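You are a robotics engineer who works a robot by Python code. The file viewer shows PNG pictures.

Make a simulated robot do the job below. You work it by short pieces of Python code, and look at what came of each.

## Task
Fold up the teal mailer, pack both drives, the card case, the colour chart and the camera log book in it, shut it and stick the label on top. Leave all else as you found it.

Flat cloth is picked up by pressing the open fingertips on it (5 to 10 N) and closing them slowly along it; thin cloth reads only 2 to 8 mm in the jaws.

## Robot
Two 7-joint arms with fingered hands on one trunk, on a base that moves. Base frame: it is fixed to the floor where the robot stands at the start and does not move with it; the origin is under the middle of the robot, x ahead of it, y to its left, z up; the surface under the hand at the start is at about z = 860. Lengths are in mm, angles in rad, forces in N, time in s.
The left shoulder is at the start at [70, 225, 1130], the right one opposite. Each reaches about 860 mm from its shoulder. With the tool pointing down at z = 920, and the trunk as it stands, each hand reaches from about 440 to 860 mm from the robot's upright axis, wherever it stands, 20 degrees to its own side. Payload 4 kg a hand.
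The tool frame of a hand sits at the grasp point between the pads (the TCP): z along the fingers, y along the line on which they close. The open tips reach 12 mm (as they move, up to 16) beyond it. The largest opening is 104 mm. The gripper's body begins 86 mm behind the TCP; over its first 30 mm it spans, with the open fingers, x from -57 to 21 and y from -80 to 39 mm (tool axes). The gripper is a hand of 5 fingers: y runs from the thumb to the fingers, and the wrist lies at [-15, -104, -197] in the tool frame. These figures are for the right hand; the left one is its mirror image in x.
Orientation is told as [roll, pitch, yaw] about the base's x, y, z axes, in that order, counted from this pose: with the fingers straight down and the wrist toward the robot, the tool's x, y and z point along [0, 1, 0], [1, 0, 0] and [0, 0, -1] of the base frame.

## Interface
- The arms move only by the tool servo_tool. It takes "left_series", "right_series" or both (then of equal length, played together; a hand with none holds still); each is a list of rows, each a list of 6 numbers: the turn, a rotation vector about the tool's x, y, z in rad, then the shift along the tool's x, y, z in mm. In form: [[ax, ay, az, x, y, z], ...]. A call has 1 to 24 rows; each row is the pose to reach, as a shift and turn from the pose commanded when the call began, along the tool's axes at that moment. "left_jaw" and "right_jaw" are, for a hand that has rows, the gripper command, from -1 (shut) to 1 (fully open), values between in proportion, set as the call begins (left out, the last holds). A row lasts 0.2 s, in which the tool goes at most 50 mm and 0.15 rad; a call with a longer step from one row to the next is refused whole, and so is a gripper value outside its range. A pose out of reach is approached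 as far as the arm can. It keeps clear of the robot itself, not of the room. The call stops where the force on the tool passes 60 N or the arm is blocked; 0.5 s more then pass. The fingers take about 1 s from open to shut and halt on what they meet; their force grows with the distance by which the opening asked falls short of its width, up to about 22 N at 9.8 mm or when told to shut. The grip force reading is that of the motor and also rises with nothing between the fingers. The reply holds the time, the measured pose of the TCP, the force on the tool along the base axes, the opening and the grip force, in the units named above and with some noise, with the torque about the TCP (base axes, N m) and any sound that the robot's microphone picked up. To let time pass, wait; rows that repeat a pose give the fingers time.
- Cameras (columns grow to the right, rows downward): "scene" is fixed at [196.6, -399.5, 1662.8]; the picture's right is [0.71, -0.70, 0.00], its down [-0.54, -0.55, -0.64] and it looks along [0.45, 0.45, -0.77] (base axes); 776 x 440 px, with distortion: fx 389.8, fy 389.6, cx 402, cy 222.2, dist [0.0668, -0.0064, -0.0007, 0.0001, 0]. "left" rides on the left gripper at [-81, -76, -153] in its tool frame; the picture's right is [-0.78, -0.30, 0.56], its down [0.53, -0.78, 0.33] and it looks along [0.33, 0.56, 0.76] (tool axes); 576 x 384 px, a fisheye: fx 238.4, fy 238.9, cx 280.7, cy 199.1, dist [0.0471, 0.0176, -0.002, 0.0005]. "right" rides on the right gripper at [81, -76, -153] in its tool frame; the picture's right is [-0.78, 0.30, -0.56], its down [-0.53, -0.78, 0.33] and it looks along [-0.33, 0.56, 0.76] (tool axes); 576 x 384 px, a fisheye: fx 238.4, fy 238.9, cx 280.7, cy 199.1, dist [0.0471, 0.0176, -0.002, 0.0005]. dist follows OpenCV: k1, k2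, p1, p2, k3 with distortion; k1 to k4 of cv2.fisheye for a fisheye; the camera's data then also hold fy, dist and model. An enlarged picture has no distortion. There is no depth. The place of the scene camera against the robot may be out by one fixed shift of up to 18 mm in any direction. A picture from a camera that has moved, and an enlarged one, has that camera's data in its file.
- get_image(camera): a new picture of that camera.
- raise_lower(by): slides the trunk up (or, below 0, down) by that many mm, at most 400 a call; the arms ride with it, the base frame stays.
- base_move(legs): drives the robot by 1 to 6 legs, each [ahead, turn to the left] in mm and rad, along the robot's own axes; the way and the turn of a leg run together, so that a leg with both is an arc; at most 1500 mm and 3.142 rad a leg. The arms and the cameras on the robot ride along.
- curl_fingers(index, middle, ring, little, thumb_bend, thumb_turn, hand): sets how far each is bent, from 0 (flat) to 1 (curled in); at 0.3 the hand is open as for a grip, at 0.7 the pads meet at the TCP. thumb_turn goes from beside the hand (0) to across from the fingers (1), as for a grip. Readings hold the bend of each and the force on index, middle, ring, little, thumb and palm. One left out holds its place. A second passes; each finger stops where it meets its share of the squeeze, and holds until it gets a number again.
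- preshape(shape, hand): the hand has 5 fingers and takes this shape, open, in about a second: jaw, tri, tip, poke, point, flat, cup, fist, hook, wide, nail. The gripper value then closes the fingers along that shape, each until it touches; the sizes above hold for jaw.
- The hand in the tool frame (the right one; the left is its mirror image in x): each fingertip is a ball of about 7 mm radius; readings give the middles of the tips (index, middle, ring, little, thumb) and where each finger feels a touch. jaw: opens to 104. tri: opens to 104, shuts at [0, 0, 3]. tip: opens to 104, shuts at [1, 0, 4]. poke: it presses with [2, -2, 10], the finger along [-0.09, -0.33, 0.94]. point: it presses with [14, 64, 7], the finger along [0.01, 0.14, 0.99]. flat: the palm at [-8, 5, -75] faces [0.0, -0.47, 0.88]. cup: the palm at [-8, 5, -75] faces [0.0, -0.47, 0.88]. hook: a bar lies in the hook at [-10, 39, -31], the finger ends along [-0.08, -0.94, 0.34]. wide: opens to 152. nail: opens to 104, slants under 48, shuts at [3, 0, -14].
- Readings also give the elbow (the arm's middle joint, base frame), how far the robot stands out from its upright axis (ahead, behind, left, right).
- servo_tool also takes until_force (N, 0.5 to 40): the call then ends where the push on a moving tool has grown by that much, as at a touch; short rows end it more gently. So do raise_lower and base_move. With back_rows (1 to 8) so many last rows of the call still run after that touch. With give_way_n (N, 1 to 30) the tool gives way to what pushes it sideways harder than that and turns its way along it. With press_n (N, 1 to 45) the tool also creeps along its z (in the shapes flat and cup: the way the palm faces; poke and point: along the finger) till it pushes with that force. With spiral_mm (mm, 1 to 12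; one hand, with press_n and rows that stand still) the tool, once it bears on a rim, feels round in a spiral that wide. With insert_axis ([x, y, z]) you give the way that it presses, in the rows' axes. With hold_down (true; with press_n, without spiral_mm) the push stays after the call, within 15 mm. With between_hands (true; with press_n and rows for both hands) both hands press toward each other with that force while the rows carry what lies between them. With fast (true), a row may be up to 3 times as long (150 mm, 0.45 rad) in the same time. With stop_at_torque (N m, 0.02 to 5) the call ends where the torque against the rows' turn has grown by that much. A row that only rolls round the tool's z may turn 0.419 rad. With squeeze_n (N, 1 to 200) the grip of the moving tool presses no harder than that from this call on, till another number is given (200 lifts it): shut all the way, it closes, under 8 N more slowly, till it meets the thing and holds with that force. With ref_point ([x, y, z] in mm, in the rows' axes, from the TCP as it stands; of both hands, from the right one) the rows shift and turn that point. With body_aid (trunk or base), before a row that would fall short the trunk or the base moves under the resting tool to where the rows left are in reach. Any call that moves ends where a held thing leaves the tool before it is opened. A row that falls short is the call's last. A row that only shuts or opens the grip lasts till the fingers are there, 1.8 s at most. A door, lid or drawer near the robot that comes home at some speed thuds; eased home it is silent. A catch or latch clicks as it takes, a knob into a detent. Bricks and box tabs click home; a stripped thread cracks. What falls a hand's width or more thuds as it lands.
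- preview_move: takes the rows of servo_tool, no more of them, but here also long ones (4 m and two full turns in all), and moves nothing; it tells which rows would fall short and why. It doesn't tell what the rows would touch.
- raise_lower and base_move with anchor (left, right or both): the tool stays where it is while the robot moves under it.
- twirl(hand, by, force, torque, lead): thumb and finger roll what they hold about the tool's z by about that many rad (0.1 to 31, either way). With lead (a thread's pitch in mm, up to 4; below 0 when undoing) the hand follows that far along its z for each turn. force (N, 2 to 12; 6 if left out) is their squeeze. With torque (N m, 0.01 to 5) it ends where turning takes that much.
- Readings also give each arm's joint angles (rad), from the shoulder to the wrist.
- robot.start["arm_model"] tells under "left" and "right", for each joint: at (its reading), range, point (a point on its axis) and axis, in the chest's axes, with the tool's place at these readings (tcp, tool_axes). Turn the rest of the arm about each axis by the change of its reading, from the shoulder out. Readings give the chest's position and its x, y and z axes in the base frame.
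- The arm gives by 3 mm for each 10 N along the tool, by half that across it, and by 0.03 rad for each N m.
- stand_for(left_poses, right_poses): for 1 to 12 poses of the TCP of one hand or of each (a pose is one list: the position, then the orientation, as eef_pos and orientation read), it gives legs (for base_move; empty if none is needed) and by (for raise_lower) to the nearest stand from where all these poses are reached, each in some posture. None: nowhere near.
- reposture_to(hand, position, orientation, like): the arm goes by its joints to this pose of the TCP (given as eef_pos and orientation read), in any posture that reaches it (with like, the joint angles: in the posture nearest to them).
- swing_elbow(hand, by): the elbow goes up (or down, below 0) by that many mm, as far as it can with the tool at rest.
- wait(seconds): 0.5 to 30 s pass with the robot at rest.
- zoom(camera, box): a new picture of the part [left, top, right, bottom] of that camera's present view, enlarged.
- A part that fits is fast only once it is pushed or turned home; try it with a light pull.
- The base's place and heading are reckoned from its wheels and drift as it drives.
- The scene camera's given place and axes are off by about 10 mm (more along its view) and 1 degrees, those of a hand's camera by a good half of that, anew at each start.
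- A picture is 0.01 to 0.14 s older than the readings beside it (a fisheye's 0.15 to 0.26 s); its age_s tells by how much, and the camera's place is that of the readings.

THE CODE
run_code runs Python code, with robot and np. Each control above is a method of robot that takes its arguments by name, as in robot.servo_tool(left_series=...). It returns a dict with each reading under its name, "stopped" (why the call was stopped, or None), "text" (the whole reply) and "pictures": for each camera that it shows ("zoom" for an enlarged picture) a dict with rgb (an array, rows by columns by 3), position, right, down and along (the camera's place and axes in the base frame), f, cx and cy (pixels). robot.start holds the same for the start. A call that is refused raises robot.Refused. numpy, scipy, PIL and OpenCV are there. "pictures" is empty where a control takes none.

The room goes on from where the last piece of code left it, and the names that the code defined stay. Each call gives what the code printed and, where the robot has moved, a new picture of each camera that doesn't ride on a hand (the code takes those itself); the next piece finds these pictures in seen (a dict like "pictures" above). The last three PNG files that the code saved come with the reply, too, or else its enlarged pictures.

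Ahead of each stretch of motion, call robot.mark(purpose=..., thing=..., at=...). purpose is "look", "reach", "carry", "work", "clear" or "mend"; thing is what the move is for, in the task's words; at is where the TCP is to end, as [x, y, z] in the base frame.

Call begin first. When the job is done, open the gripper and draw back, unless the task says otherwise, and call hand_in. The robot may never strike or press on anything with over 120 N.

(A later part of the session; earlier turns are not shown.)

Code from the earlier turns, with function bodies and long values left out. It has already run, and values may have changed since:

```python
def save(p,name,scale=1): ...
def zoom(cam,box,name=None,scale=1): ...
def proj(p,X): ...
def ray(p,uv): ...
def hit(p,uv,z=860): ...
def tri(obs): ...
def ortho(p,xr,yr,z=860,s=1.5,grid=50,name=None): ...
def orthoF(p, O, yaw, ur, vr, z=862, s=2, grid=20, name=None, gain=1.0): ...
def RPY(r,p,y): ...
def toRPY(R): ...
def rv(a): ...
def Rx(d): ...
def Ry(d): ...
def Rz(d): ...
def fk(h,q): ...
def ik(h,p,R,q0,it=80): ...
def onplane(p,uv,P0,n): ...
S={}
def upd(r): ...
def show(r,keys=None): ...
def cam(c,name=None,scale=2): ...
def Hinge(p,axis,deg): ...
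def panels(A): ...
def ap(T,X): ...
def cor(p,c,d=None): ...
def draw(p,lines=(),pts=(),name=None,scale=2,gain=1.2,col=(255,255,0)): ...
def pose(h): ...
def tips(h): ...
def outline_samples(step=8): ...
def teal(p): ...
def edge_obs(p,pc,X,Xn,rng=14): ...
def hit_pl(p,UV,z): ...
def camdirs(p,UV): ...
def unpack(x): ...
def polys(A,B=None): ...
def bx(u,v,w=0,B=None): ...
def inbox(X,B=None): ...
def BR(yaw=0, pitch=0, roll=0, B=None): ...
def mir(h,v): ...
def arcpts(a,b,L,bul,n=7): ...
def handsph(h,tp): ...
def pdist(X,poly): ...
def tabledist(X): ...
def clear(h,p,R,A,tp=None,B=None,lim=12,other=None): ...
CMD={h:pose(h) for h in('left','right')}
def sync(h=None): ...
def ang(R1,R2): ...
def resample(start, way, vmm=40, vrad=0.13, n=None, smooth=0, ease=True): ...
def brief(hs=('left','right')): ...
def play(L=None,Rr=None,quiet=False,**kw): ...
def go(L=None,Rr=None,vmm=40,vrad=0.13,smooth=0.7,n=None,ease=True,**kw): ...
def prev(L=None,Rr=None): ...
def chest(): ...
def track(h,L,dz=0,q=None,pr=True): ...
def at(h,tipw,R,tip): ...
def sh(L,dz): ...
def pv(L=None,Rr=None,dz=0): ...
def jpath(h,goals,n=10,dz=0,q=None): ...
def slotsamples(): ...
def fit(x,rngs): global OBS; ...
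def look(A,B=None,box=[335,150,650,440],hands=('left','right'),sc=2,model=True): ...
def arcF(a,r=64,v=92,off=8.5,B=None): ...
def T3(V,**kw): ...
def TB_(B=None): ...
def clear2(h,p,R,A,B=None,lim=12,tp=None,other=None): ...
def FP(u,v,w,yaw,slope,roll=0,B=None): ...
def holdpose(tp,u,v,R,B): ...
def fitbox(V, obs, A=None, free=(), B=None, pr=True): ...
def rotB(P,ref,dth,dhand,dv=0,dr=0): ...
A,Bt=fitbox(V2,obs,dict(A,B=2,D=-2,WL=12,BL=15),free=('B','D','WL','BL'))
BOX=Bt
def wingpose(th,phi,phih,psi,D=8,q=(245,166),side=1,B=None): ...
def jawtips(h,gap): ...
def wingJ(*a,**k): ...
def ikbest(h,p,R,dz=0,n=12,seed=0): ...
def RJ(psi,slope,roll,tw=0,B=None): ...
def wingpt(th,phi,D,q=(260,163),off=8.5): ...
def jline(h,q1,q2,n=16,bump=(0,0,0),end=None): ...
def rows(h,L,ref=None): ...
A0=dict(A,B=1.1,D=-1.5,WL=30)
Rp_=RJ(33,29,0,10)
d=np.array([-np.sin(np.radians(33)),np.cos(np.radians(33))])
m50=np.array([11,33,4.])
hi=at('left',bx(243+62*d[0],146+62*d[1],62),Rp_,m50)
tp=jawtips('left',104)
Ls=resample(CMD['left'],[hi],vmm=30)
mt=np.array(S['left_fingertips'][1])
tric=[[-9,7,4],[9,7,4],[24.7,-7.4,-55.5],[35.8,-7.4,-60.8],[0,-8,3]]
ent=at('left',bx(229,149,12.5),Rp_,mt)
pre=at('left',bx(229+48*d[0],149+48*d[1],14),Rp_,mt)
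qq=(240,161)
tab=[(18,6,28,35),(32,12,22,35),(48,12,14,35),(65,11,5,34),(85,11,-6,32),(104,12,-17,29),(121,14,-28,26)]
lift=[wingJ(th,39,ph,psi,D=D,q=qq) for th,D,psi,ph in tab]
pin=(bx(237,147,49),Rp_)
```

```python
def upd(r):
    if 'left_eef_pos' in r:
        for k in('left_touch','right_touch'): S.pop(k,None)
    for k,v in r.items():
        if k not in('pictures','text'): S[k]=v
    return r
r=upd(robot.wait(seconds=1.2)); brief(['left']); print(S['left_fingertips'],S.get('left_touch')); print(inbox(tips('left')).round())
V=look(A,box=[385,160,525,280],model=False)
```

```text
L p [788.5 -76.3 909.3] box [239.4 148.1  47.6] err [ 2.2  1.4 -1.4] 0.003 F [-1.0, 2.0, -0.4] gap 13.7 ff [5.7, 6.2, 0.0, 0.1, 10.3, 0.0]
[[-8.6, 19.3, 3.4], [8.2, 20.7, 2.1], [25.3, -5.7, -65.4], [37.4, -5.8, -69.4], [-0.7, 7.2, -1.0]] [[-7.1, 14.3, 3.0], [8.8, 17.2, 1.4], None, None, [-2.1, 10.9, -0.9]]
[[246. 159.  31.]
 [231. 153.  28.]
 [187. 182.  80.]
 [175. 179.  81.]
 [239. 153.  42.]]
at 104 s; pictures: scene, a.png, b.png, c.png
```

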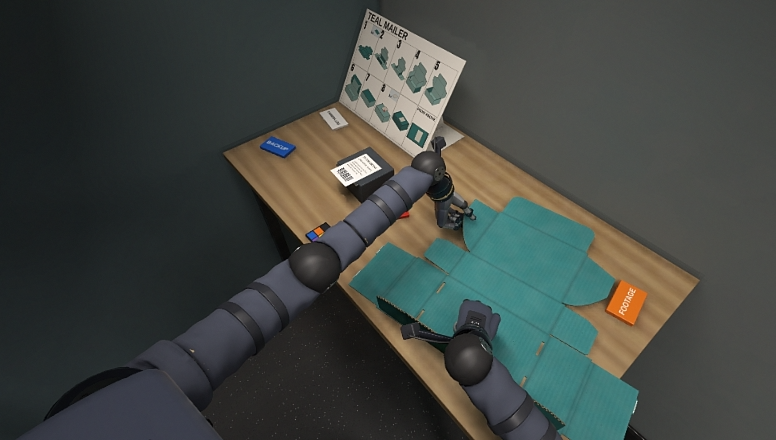

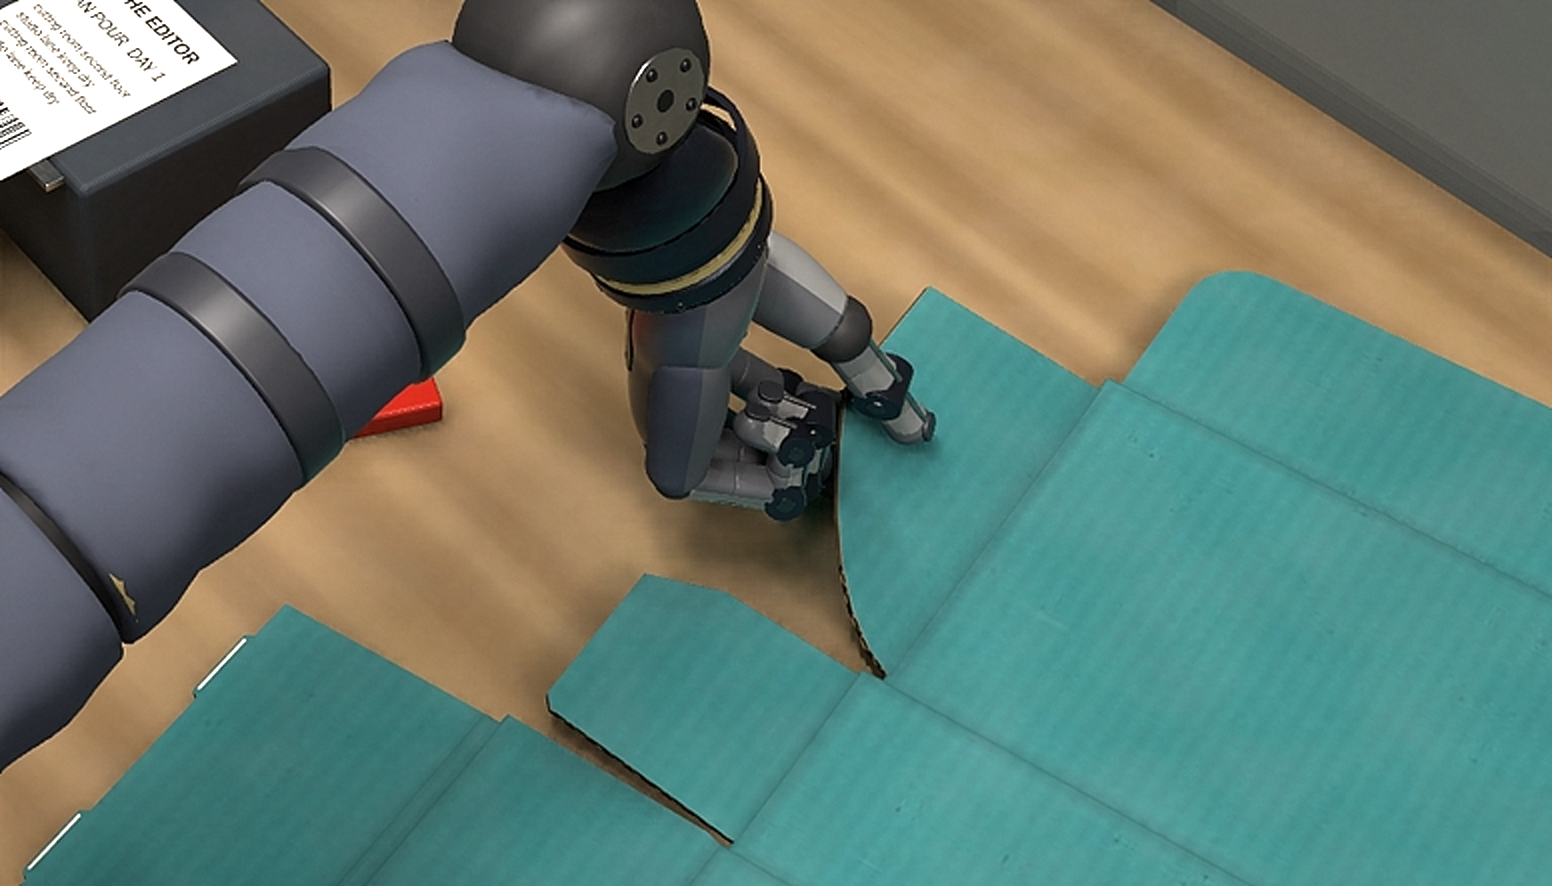

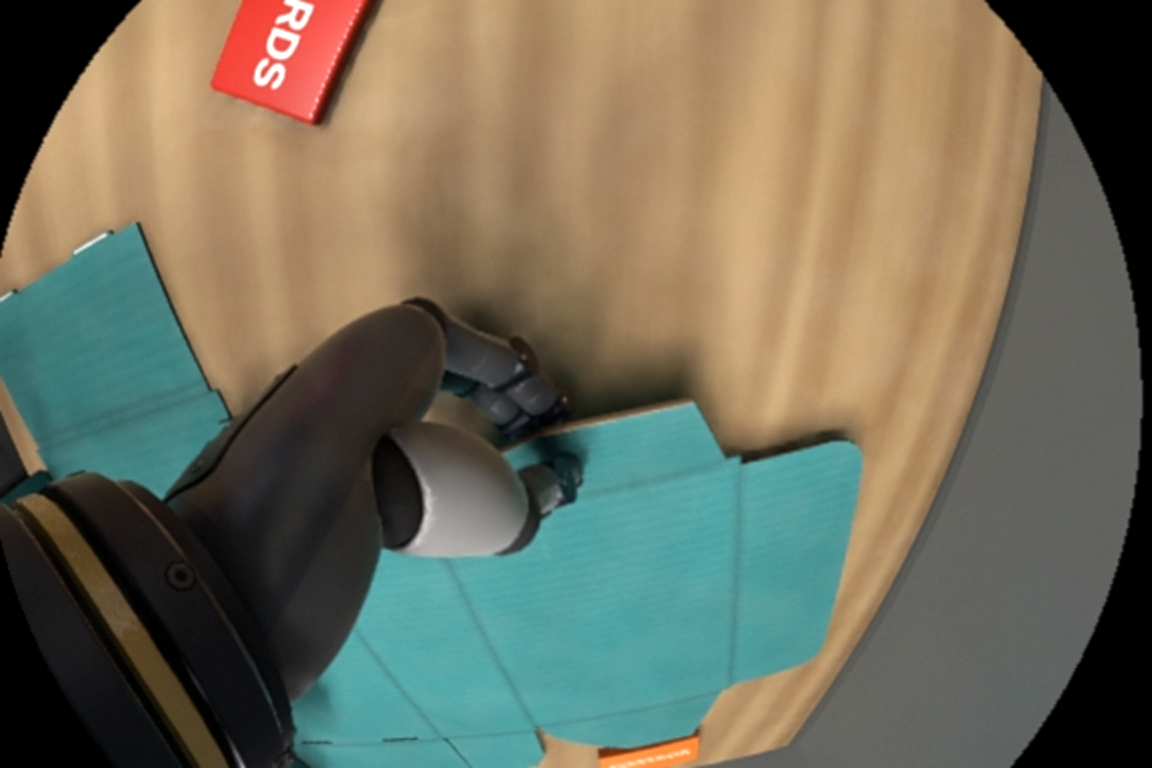

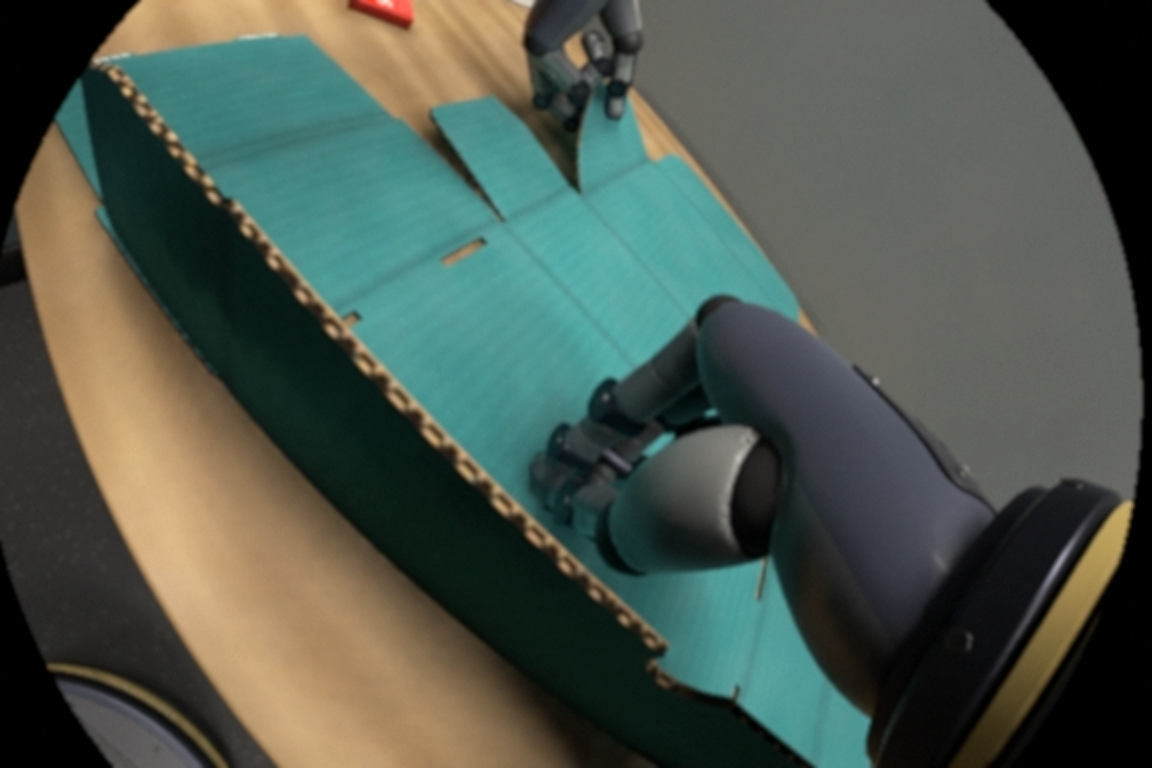

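```python
def pc(h):
    t=np.array(S[h+'_fingertips']); return ((t[0]+t[1])/2+t[4])/2
qq=(243,166); ref=pc('left'); print(ref)
def LJ(th,D,psi,ph,phi=36):
    X,R=wingJ(th,phi,ph,psi,D=D,q=qq); return at('left',X+[-1.5,0,2],R,ref)
lift=[LJ(10,2,30,33),LJ(20,8,27,34),LJ(33,13,21,35),LJ(48,13,13,35)]
robot.mark(purpose='work',thing='teal mailer',at=list(map(float,lift[-1][0])))
r=go(lift[:2],vmm=15,vrad=0.1,smooth=0.4); print(pc('left'),inbox(tips('left'))[4])
if S['left_finger forces'][4]>4:
    ref=pc('left'); lift=[LJ(33,13,21,35),LJ(48,13,13,35)]
    r=go(lift,vmm=15,vrad=0.1,smooth=0.4); print(pc('left'),inbox(tips('left'))[4]); brief(['right'])
A.update(B=48,D=13,WL=36)
V=look(A,box=[335,110,650,440])
```

```text
[-0.45 13.6   0.88]
  >> left_touch: [[-8.0, 15.6, 2.9], [7.5, 14.7, 1.6], -, -, [-2.3, 12.1, -0.8]] | right_touch: [[8.1, 5.4, 9.1], [-7.1, 1.3, 6.5], -, -, [1.3, -1.7, 7.1]] | left joints allow a turn about the tool's z of: [2.793, -1.745]
L p [755.6 -83.3 959.5] box [205.8 146.1  97.8] err [ 1.9 -0.6 -2.2] 0.004 F [1.2, -0.5, -1.5] gap 12.9 ff [7.3, 3.9, 0.0, 0.0, 9.8, 0.1]
[-1.2  12.73  1.18] [209.45 150.45  94.87]
  >> left_touch: [[-8.4, 14.8, 2.6], [8.9, 15.4, 1.8], -, -, [-0.7, 12.4, -1.2]] | right_touch: [[8.0, 6.1, 9.4], [-7.2, 1.5, 7.1], -, -, [1.5, -2.1, 7.1]] | left joints allow a turn about the tool's z of: [6.283, -1.92]
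L p [ 689.8  -91.9 1005.4] box [139.5 147.4 143.7] err [ 2.9  0.3 -2.5] 0.007 F [1.6, -1.0, 0.6] gap 12.9 ff [7.6, 3.4, 0.1, 0.0, 9.8, 0.0]
[-0.5  12.75  0.62] [143.42 152.15 142.58]
R p [ 550.3 -244.9  873.1] box [-21.3  16.9  11.4] err [ 0.3  0.5 12.3] 0.02 F [1.4, -2.6, 23.6] gap 0.2 ff [15.8, 5.2, 0.1, 0.0, 16.2, 0.0]
at 108 s; pictures: scene, a.png, b.png, c.png
```

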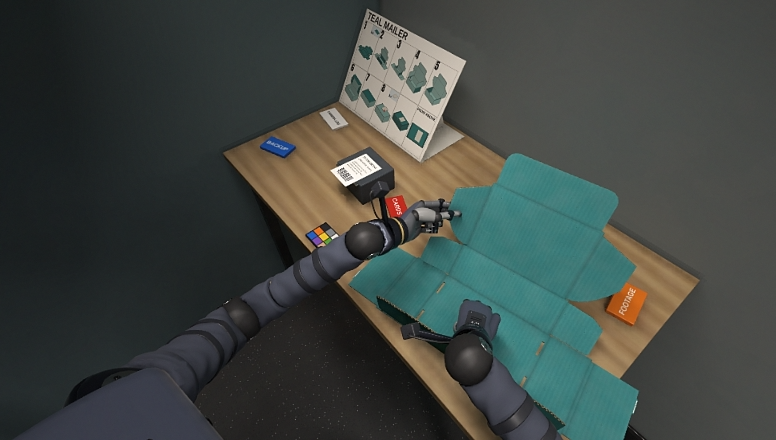

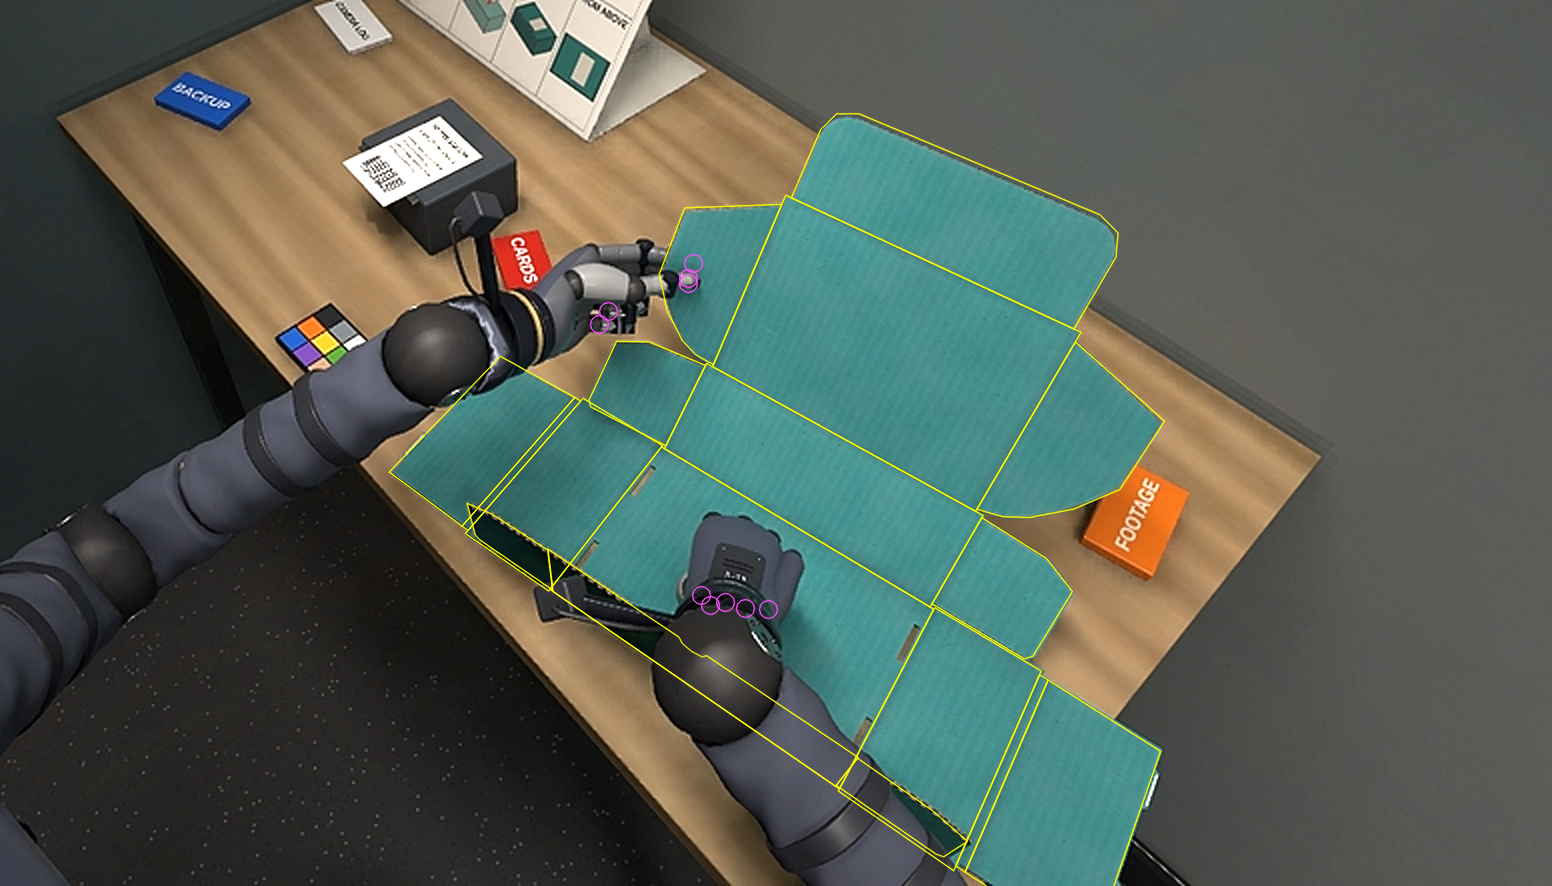

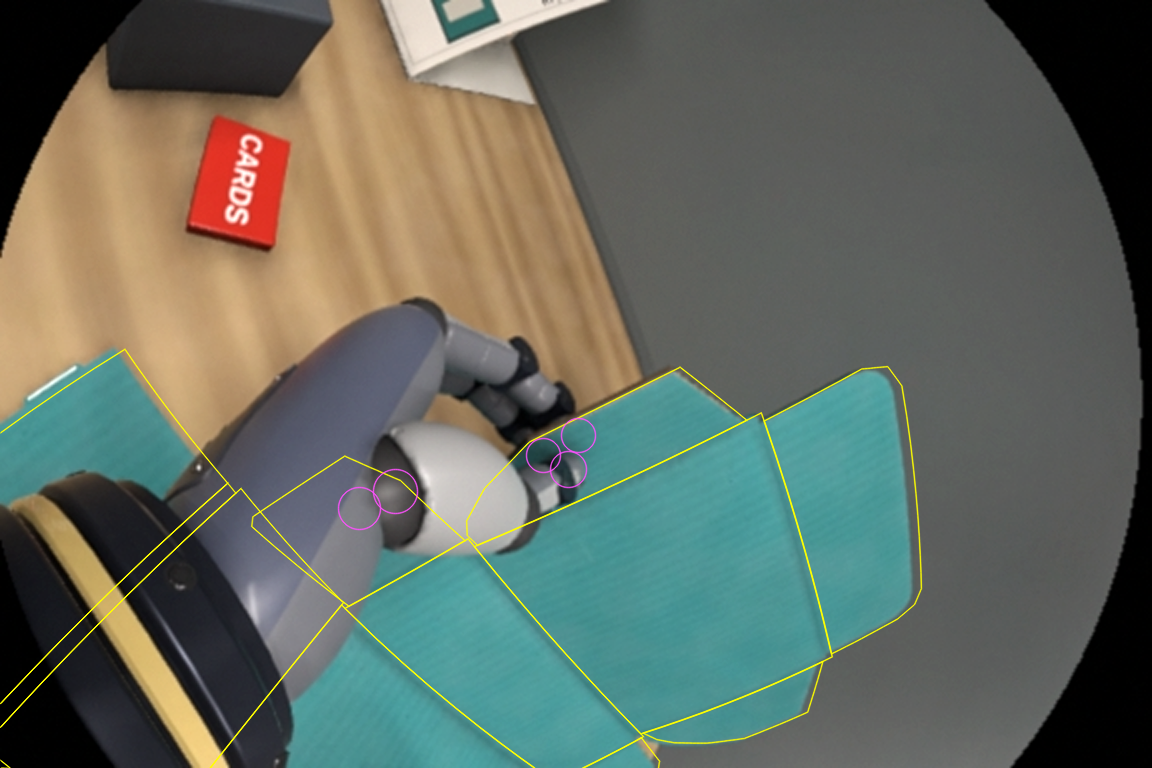

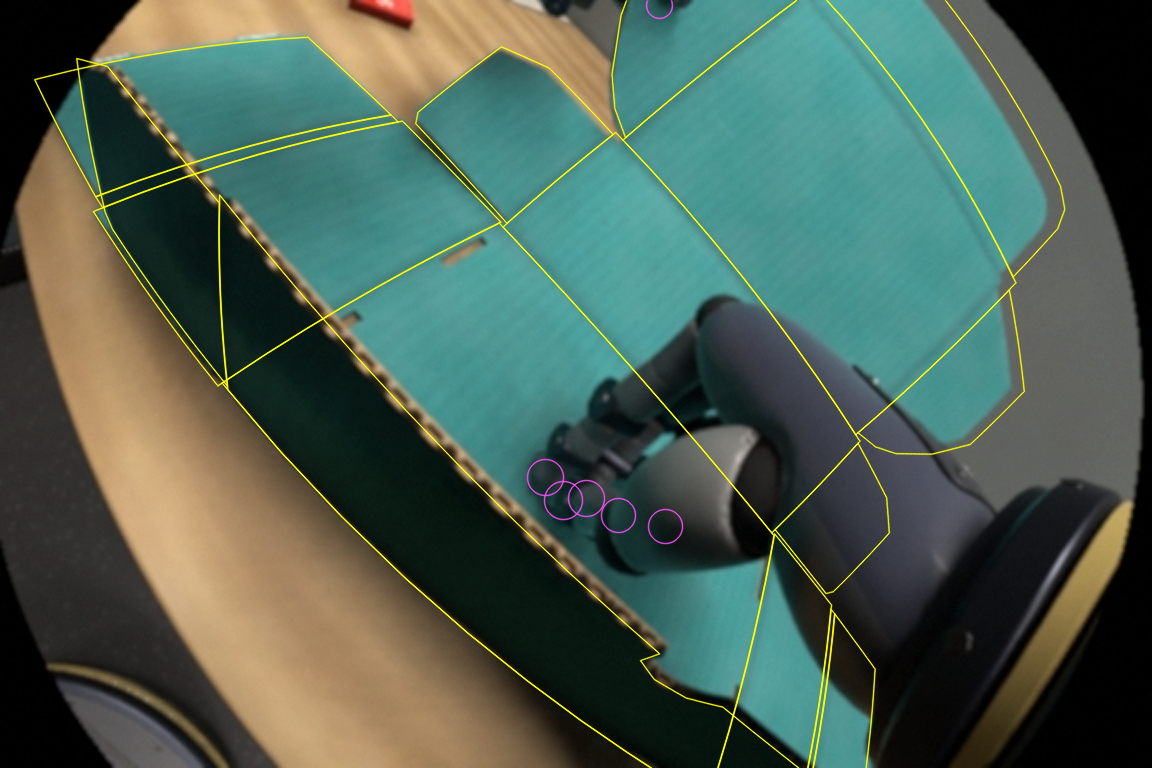

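```python
print(A, BOX)
brief()
```

```text
{'F': np.float64(84.35476557314355), 'B': 48, 'D': 13, 'WL': 36, 'BL': 12} {'x': np.float64(573.8370434095608), 'y': np.float64(-258.4058380825616), 'yaw': np.float64(8.570595440753696), 'z': 861.7}
L p [ 689.8  -91.9 1005.4] box [139.5 147.4 143.7] err [ 2.9  0.3 -2.5] 0.007 F [1.6, -1.0, 0.6] gap 12.9 ff [7.6, 3.4, 0.1, 0.0, 9.8, 0.0]
R p [ 550.3 -244.9  873.1] box [-21.3  16.9  11.4] err [ 0.3  0.5 12.3] 0.02 F [1.4, -2.6, 23.6] gap 0.2 ff [15.8, 5.2, 0.1, 0.0, 16.2, 0.0]
at 108 s; pictures: none, as the robot has not moved
```

```python
ref=pc('left')
for th,D,psi,ph in [(48,12,14,36),(65,11,5,34),(85,11,-6,32),(104,12,-17,29),(115,13,-25,27),(121,14,-28,26),(121,10,-35,22),(121,20,-35,22)]:
    p,R=LJ(th,D,psi,ph)
    AA=dict(A); AA.update(B=th,D=D)
    print(th,D,inbox(p).round(),p.round(),clear2('left',p,R,AA,other=pose('right')), clear('right',*pose('right'),AA))
track('left',[LJ(65,11,5,34),LJ(85,11,-6,32),LJ(104,12,-17,29),LJ(121,14,-28,26)])
print(ang(LJ(48,12,14,36)[1],CMD['left'][1]), LJ(48,12,14,36)[0]-CMD['left'][0])
V=look(A)
```

```text
48 12 [139. 147. 147.] [ 689.  -92. 1008.] {'WL': ('iT', -3)} {'base': ('iT', -1), 'F': ('t1', 11), 'table': ('iT', 1)}
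65 11 [ 95. 147. 158.] [ 646.  -99. 1020.] {'WL': ('iT', -3)} {'base': ('iT', -1), 'F': ('t1', 11), 'table': ('iT', 1)}
85 11 [ 40. 148. 154.] [ 592. -106. 1016.] {'WL': ('iT', -3)} {'base': ('iT', -1), 'F': ('t1', 11), 'table': ('iT', 1)}
104 12 [ -8. 149. 131.] [ 544. -113.  993.] {'WL': ('iT', -2)} {'base': ('iT', -1), 'F': ('t1', 11), 'table': ('iT', 1)}
115 13 [-32. 149. 111.] [ 520. -116.  973.] {'WL': ('iT', -2)} {'base': ('iT', -1), 'F': ('t1', 11), 'D': ('palm', 4), 'table': ('iT', 1)}
121 14 [-43. 149.  97.] [ 509. -117.  959.] {'FL': ('t4', 0), 'WL': ('tT', -3)} {'base': ('iT', -1), 'F': ('t1', 11), 'D': ('palm', -11), 'T': ('wrist', -12), 'table': ('iT', 1)}
121 10 [-42. 150. 103.] [ 510. -116.  964.] {'WL': ('iT', -3)} {'base': ('iT', -1), 'F': ('t1', 11), 'D': ('palm', -7), 'T': ('wrist', 3), 'table': ('iT', 1)}
121 20 [-46. 150.  88.] [ 506. -117.  950.] {'FL': ('t4', -7), 'WL': ('tT', -3)} {'base': ('iT', -1), 'F': ('t1', 11), 'D': ('palm', -16), 'T': ('wrist', -34), 'table': ('iT', 1)}
  q [ 0.43  0.24 -0.25  1.95  0.36 -0.88  1.75] e 0 0.00 margin 0.56 elbow [221. 298. 846.] wrist [ 449.  205. 1035.]
  q [ 0.23  0.28 -0.22  2.1   0.39 -0.64  1.49] e 0 0.00 margin 0.42 elbow [161. 312. 825.] wrist [ 399.  216. 1000.]
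  q [ 0.03  0.35 -0.23  2.15  0.41 -0.31  1.2 ] e 0 0.00 margin 0.37 elbow [ 99. 334. 820.] wrist [359. 224. 950.]
  q [-0.12  0.4  -0.28  2.1   0.42  0.06  0.91] e 0 0.00 margin 0.41 elbow [ 53. 350. 825.] wrist [330. 225. 892.]
0.023665221459903588 [ 2.17 -0.2   0.5 ]
at 108 s; pictures: a.png, b.png, c.png
```

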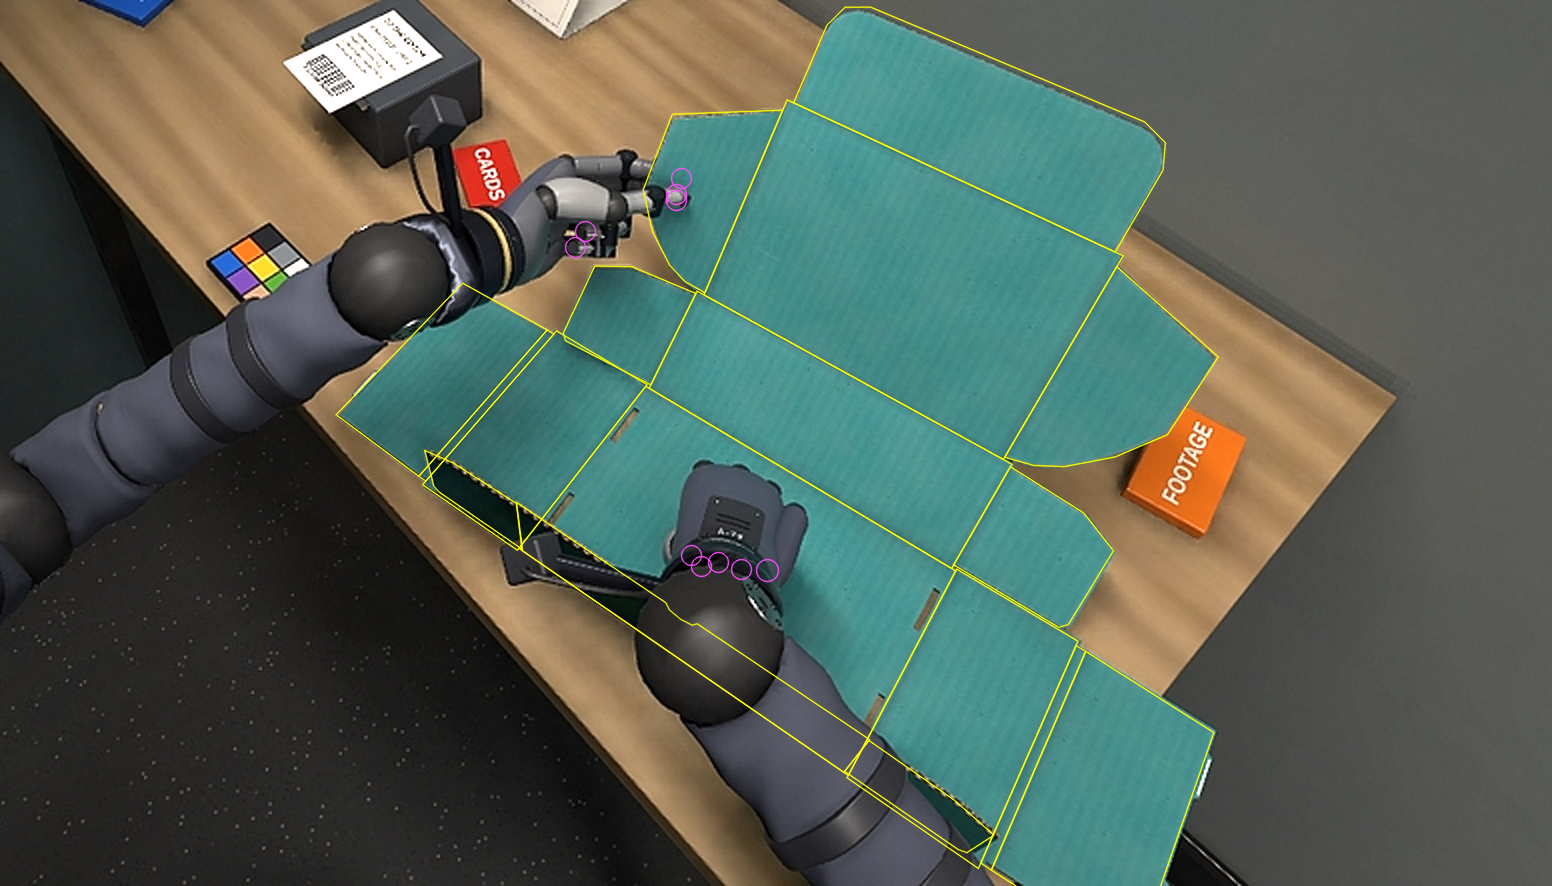

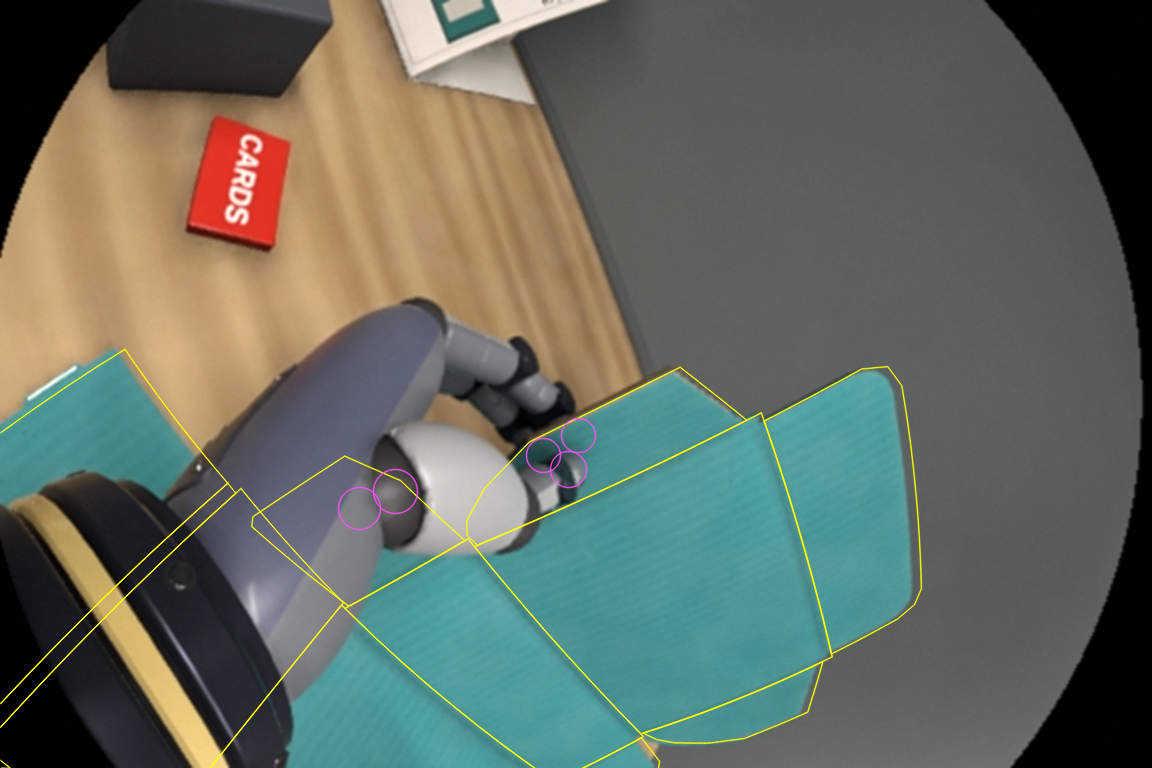

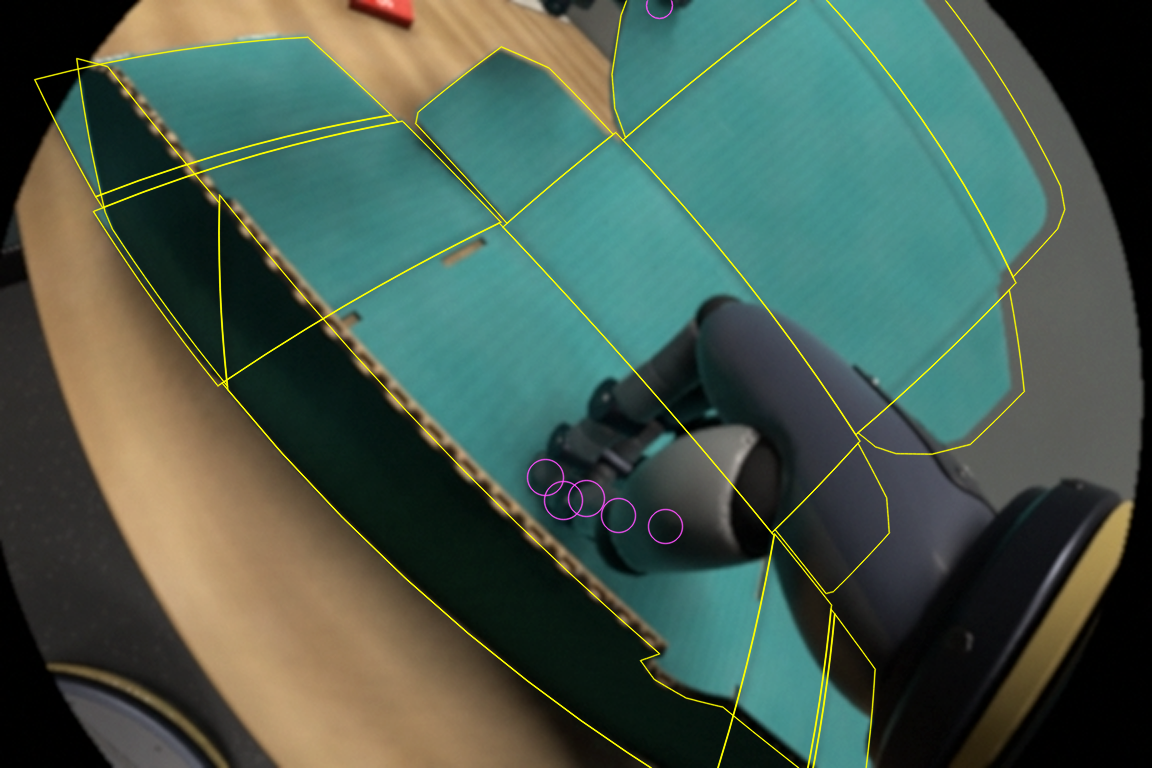

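```python
W=[LJ(65,11,5,34),LJ(85,11,-6,32),LJ(104,12,-17,29)]
robot.mark(purpose='work',thing='back wall of the teal mailer',at=W[-1][0].tolist())
r=go(L=W,vmm=15,vrad=0.1,smooth=0.4)
brief(['right'])
A.update(B=104,D=12)
V=look(A)
```

```text
>> left_touch: [[-8.4, 15.2, 3.4], [7.9, 15.2, 3.9], -, -, [-0.4, 11.0, -0.7]] | right_touch: [[9.2, 5.5, 10.8], [-7.2, 2.2, 7.3], -, -, [1.1, -2.4, 7.7]] | left joints allow a turn about the tool's z of: [5.411, -2.443]
L p [ 545.8 -112.1  991.7] box [ -5.9 148.9 130. ] err [ 2.1  0.7 -1.5] 0.006 F [3.3, -0.7, 0.6] gap 12.8 ff [7.9, 3.0, 0.0, 0.1, 9.3, 0.0]
R p [ 550.3 -244.9  873.5] box [-21.3  16.9  11.8] err [ 0.3  0.5 12.7] 0.023 F [1.2, -2.1, 23.8] gap 0.2 ff [17.4, 4.8, 0.0, 0.0, 15.6, 0.0]
at 111 s; pictures: scene, a.png, b.png, c.png
```

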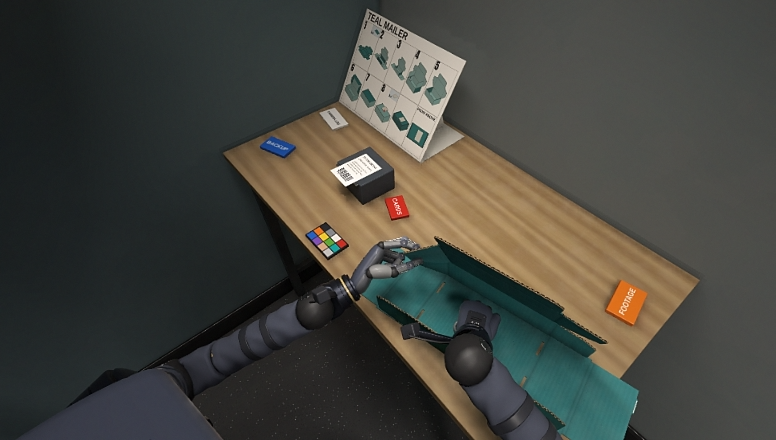

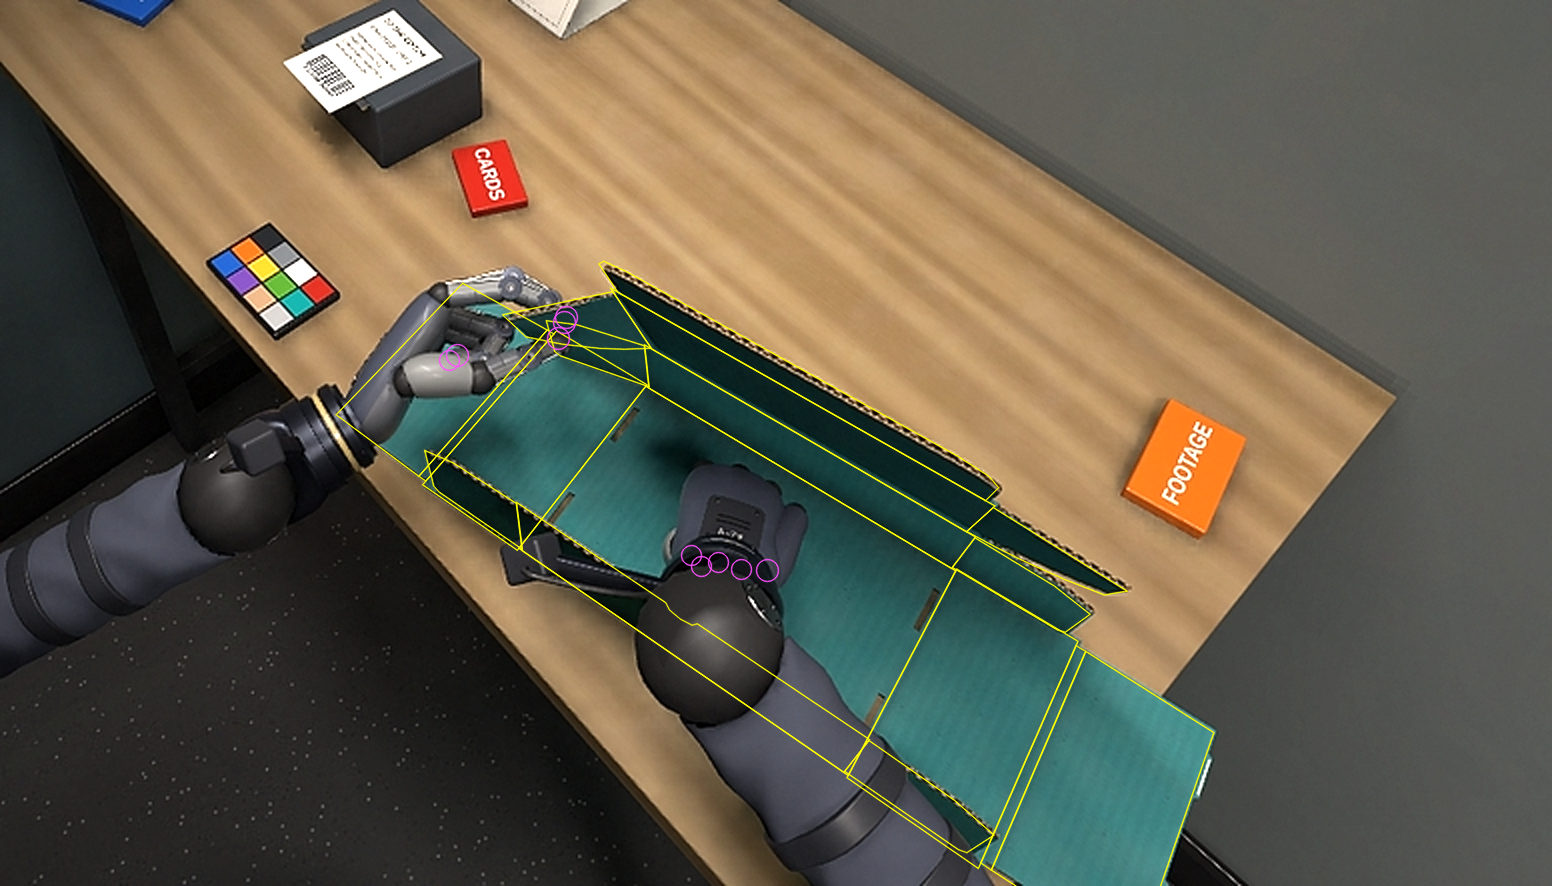

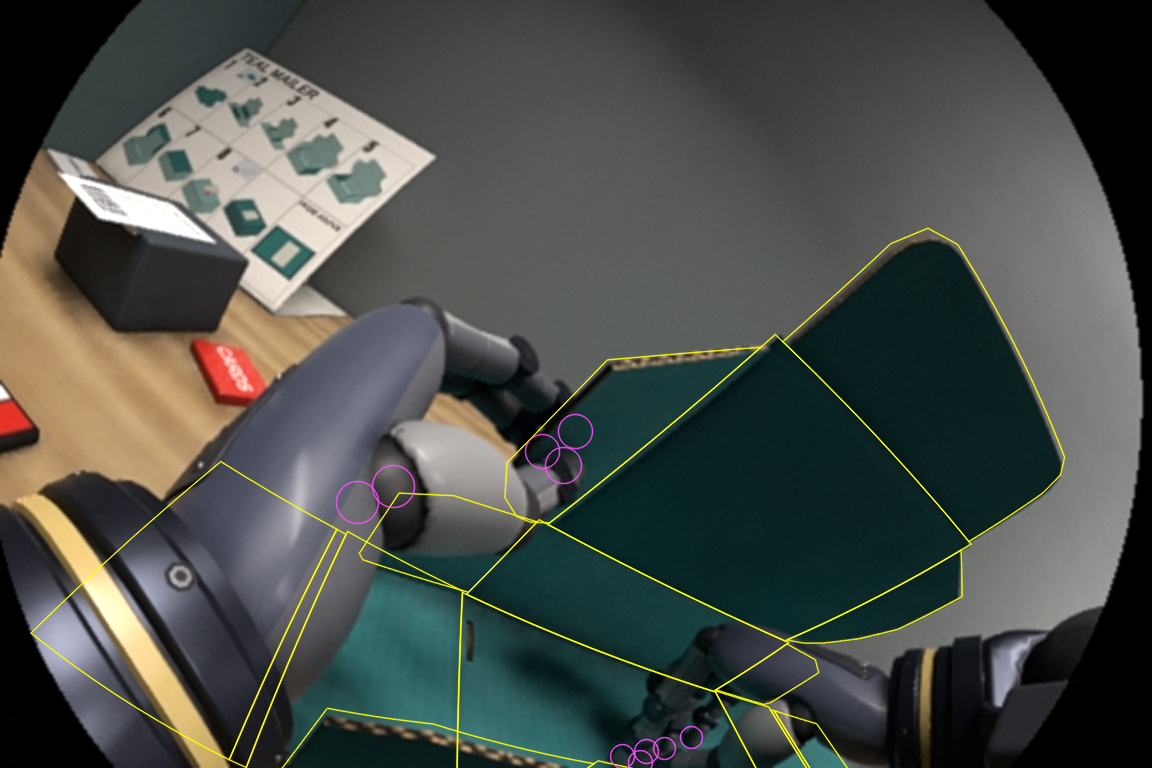

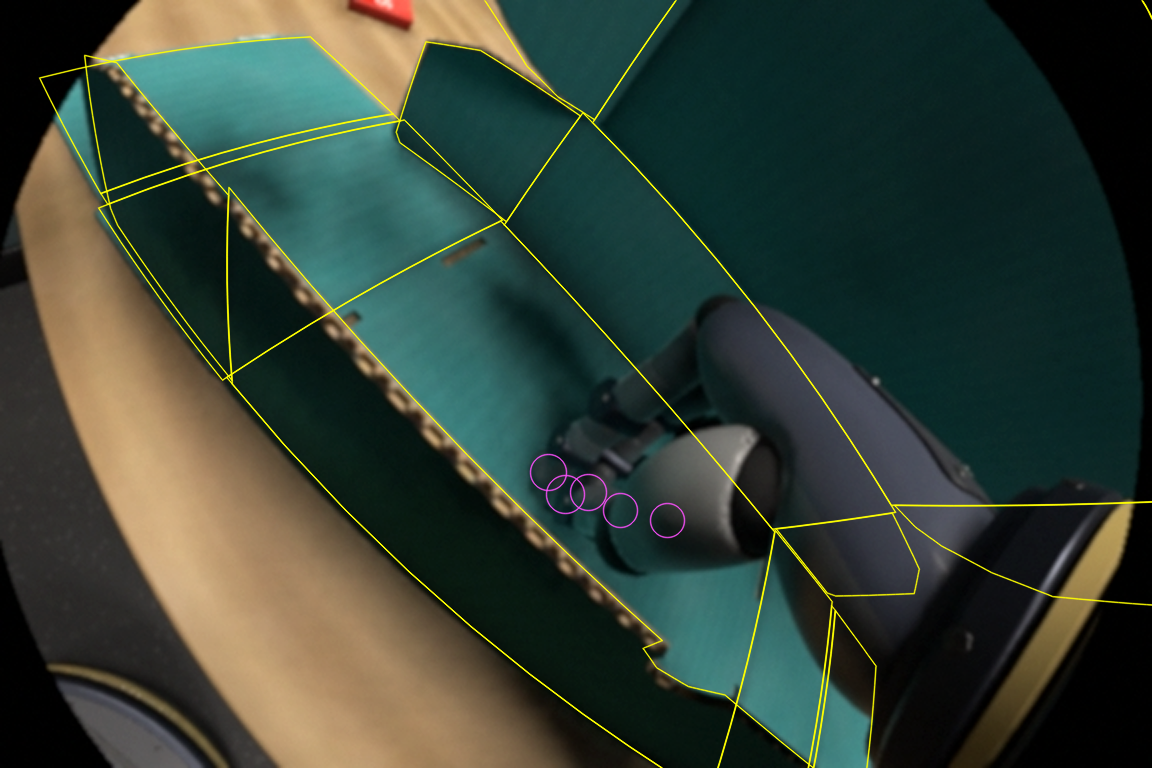

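```python
for th,D,psi,ph in [(113,11,-25,27),(123,9,-33,24)]:
    p,R=LJ(th,D,psi,ph)
    AA=dict(A); AA.update(B=th,D=D)
    print(th,D,inbox(p).round(),p.round(),clear2('left',p,R,AA,other=pose('right')), clear('right',*pose('right'),AA))
W=[LJ(113,11,-25,27),LJ(123,9,-33,24)]
track('left',W)
robot.mark(purpose='work',thing='back wall of the teal mailer',at=W[-1][0].tolist())
r=go(L=W,vmm=12,vrad=0.08,smooth=0.4)
brief(['right'])
A.update(B=123,D=9)
V=look(A)
```

```text
113 11 [-27. 149. 117.] [ 525. -115.  979.] {'WL': ('tT', -3)} {'base': ('iT', 0), 'F': ('t1', 11), 'D': ('palm', 10), 'table': ('iT', 2)}
123 9 [-45. 150. 100.] [ 507. -117.  961.] {'FL': ('t4', 10), 'WL': ('tT', -3)} {'base': ('iT', 0), 'F': ('t1', 11), 'D': ('palm', -11), 'T': ('wrist', -3), 'table': ('iT', 2)}
  q [-0.03  0.44 -0.27  2.18  0.1  -0.23  1.4 ] e 0 0.00 margin 0.33 elbow [ 81. 360. 828.] wrist [339. 226. 937.]
  q [-0.12  0.41 -0.25  2.2   0.16 -0.15  1.13] e 0 0.00 margin 0.31 elbow [ 52. 351. 824.] wrist [320. 226. 920.]
  >> left_touch: [[-9.2, 15.5, 4.7], [9.4, 14.4, 4.5], -, -, [-1.8, 10.9, -0.5]] | right_touch: [[9.7, 6.0, 10.0], -, -, -, [1.4, -1.9, 6.6]] | left joints allow a turn about the tool's z of: [4.887, -2.443]
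L p [ 509.1 -116.7  959.6] box [-42.9 149.8  97.9] err [ 1.6  0.4 -1.8] 0.008 F [3.5, -1.8, 2.2] gap 10.2 ff [9.4, 3.5, 0.0, 0.0, 10.9, 0.1]
R p [ 551.8 -243.4  877.5] box [-19.6  18.1  15.8] err [ 1.8  2.  16.7] 0.026 F [0.7, -3.2, 28.1] gap 0.2 ff [22.4, 0.0, 0.0, 0.0, 15.9, 0.0]
at 112 s; pictures: scene, a.png, b.png, c.png
```

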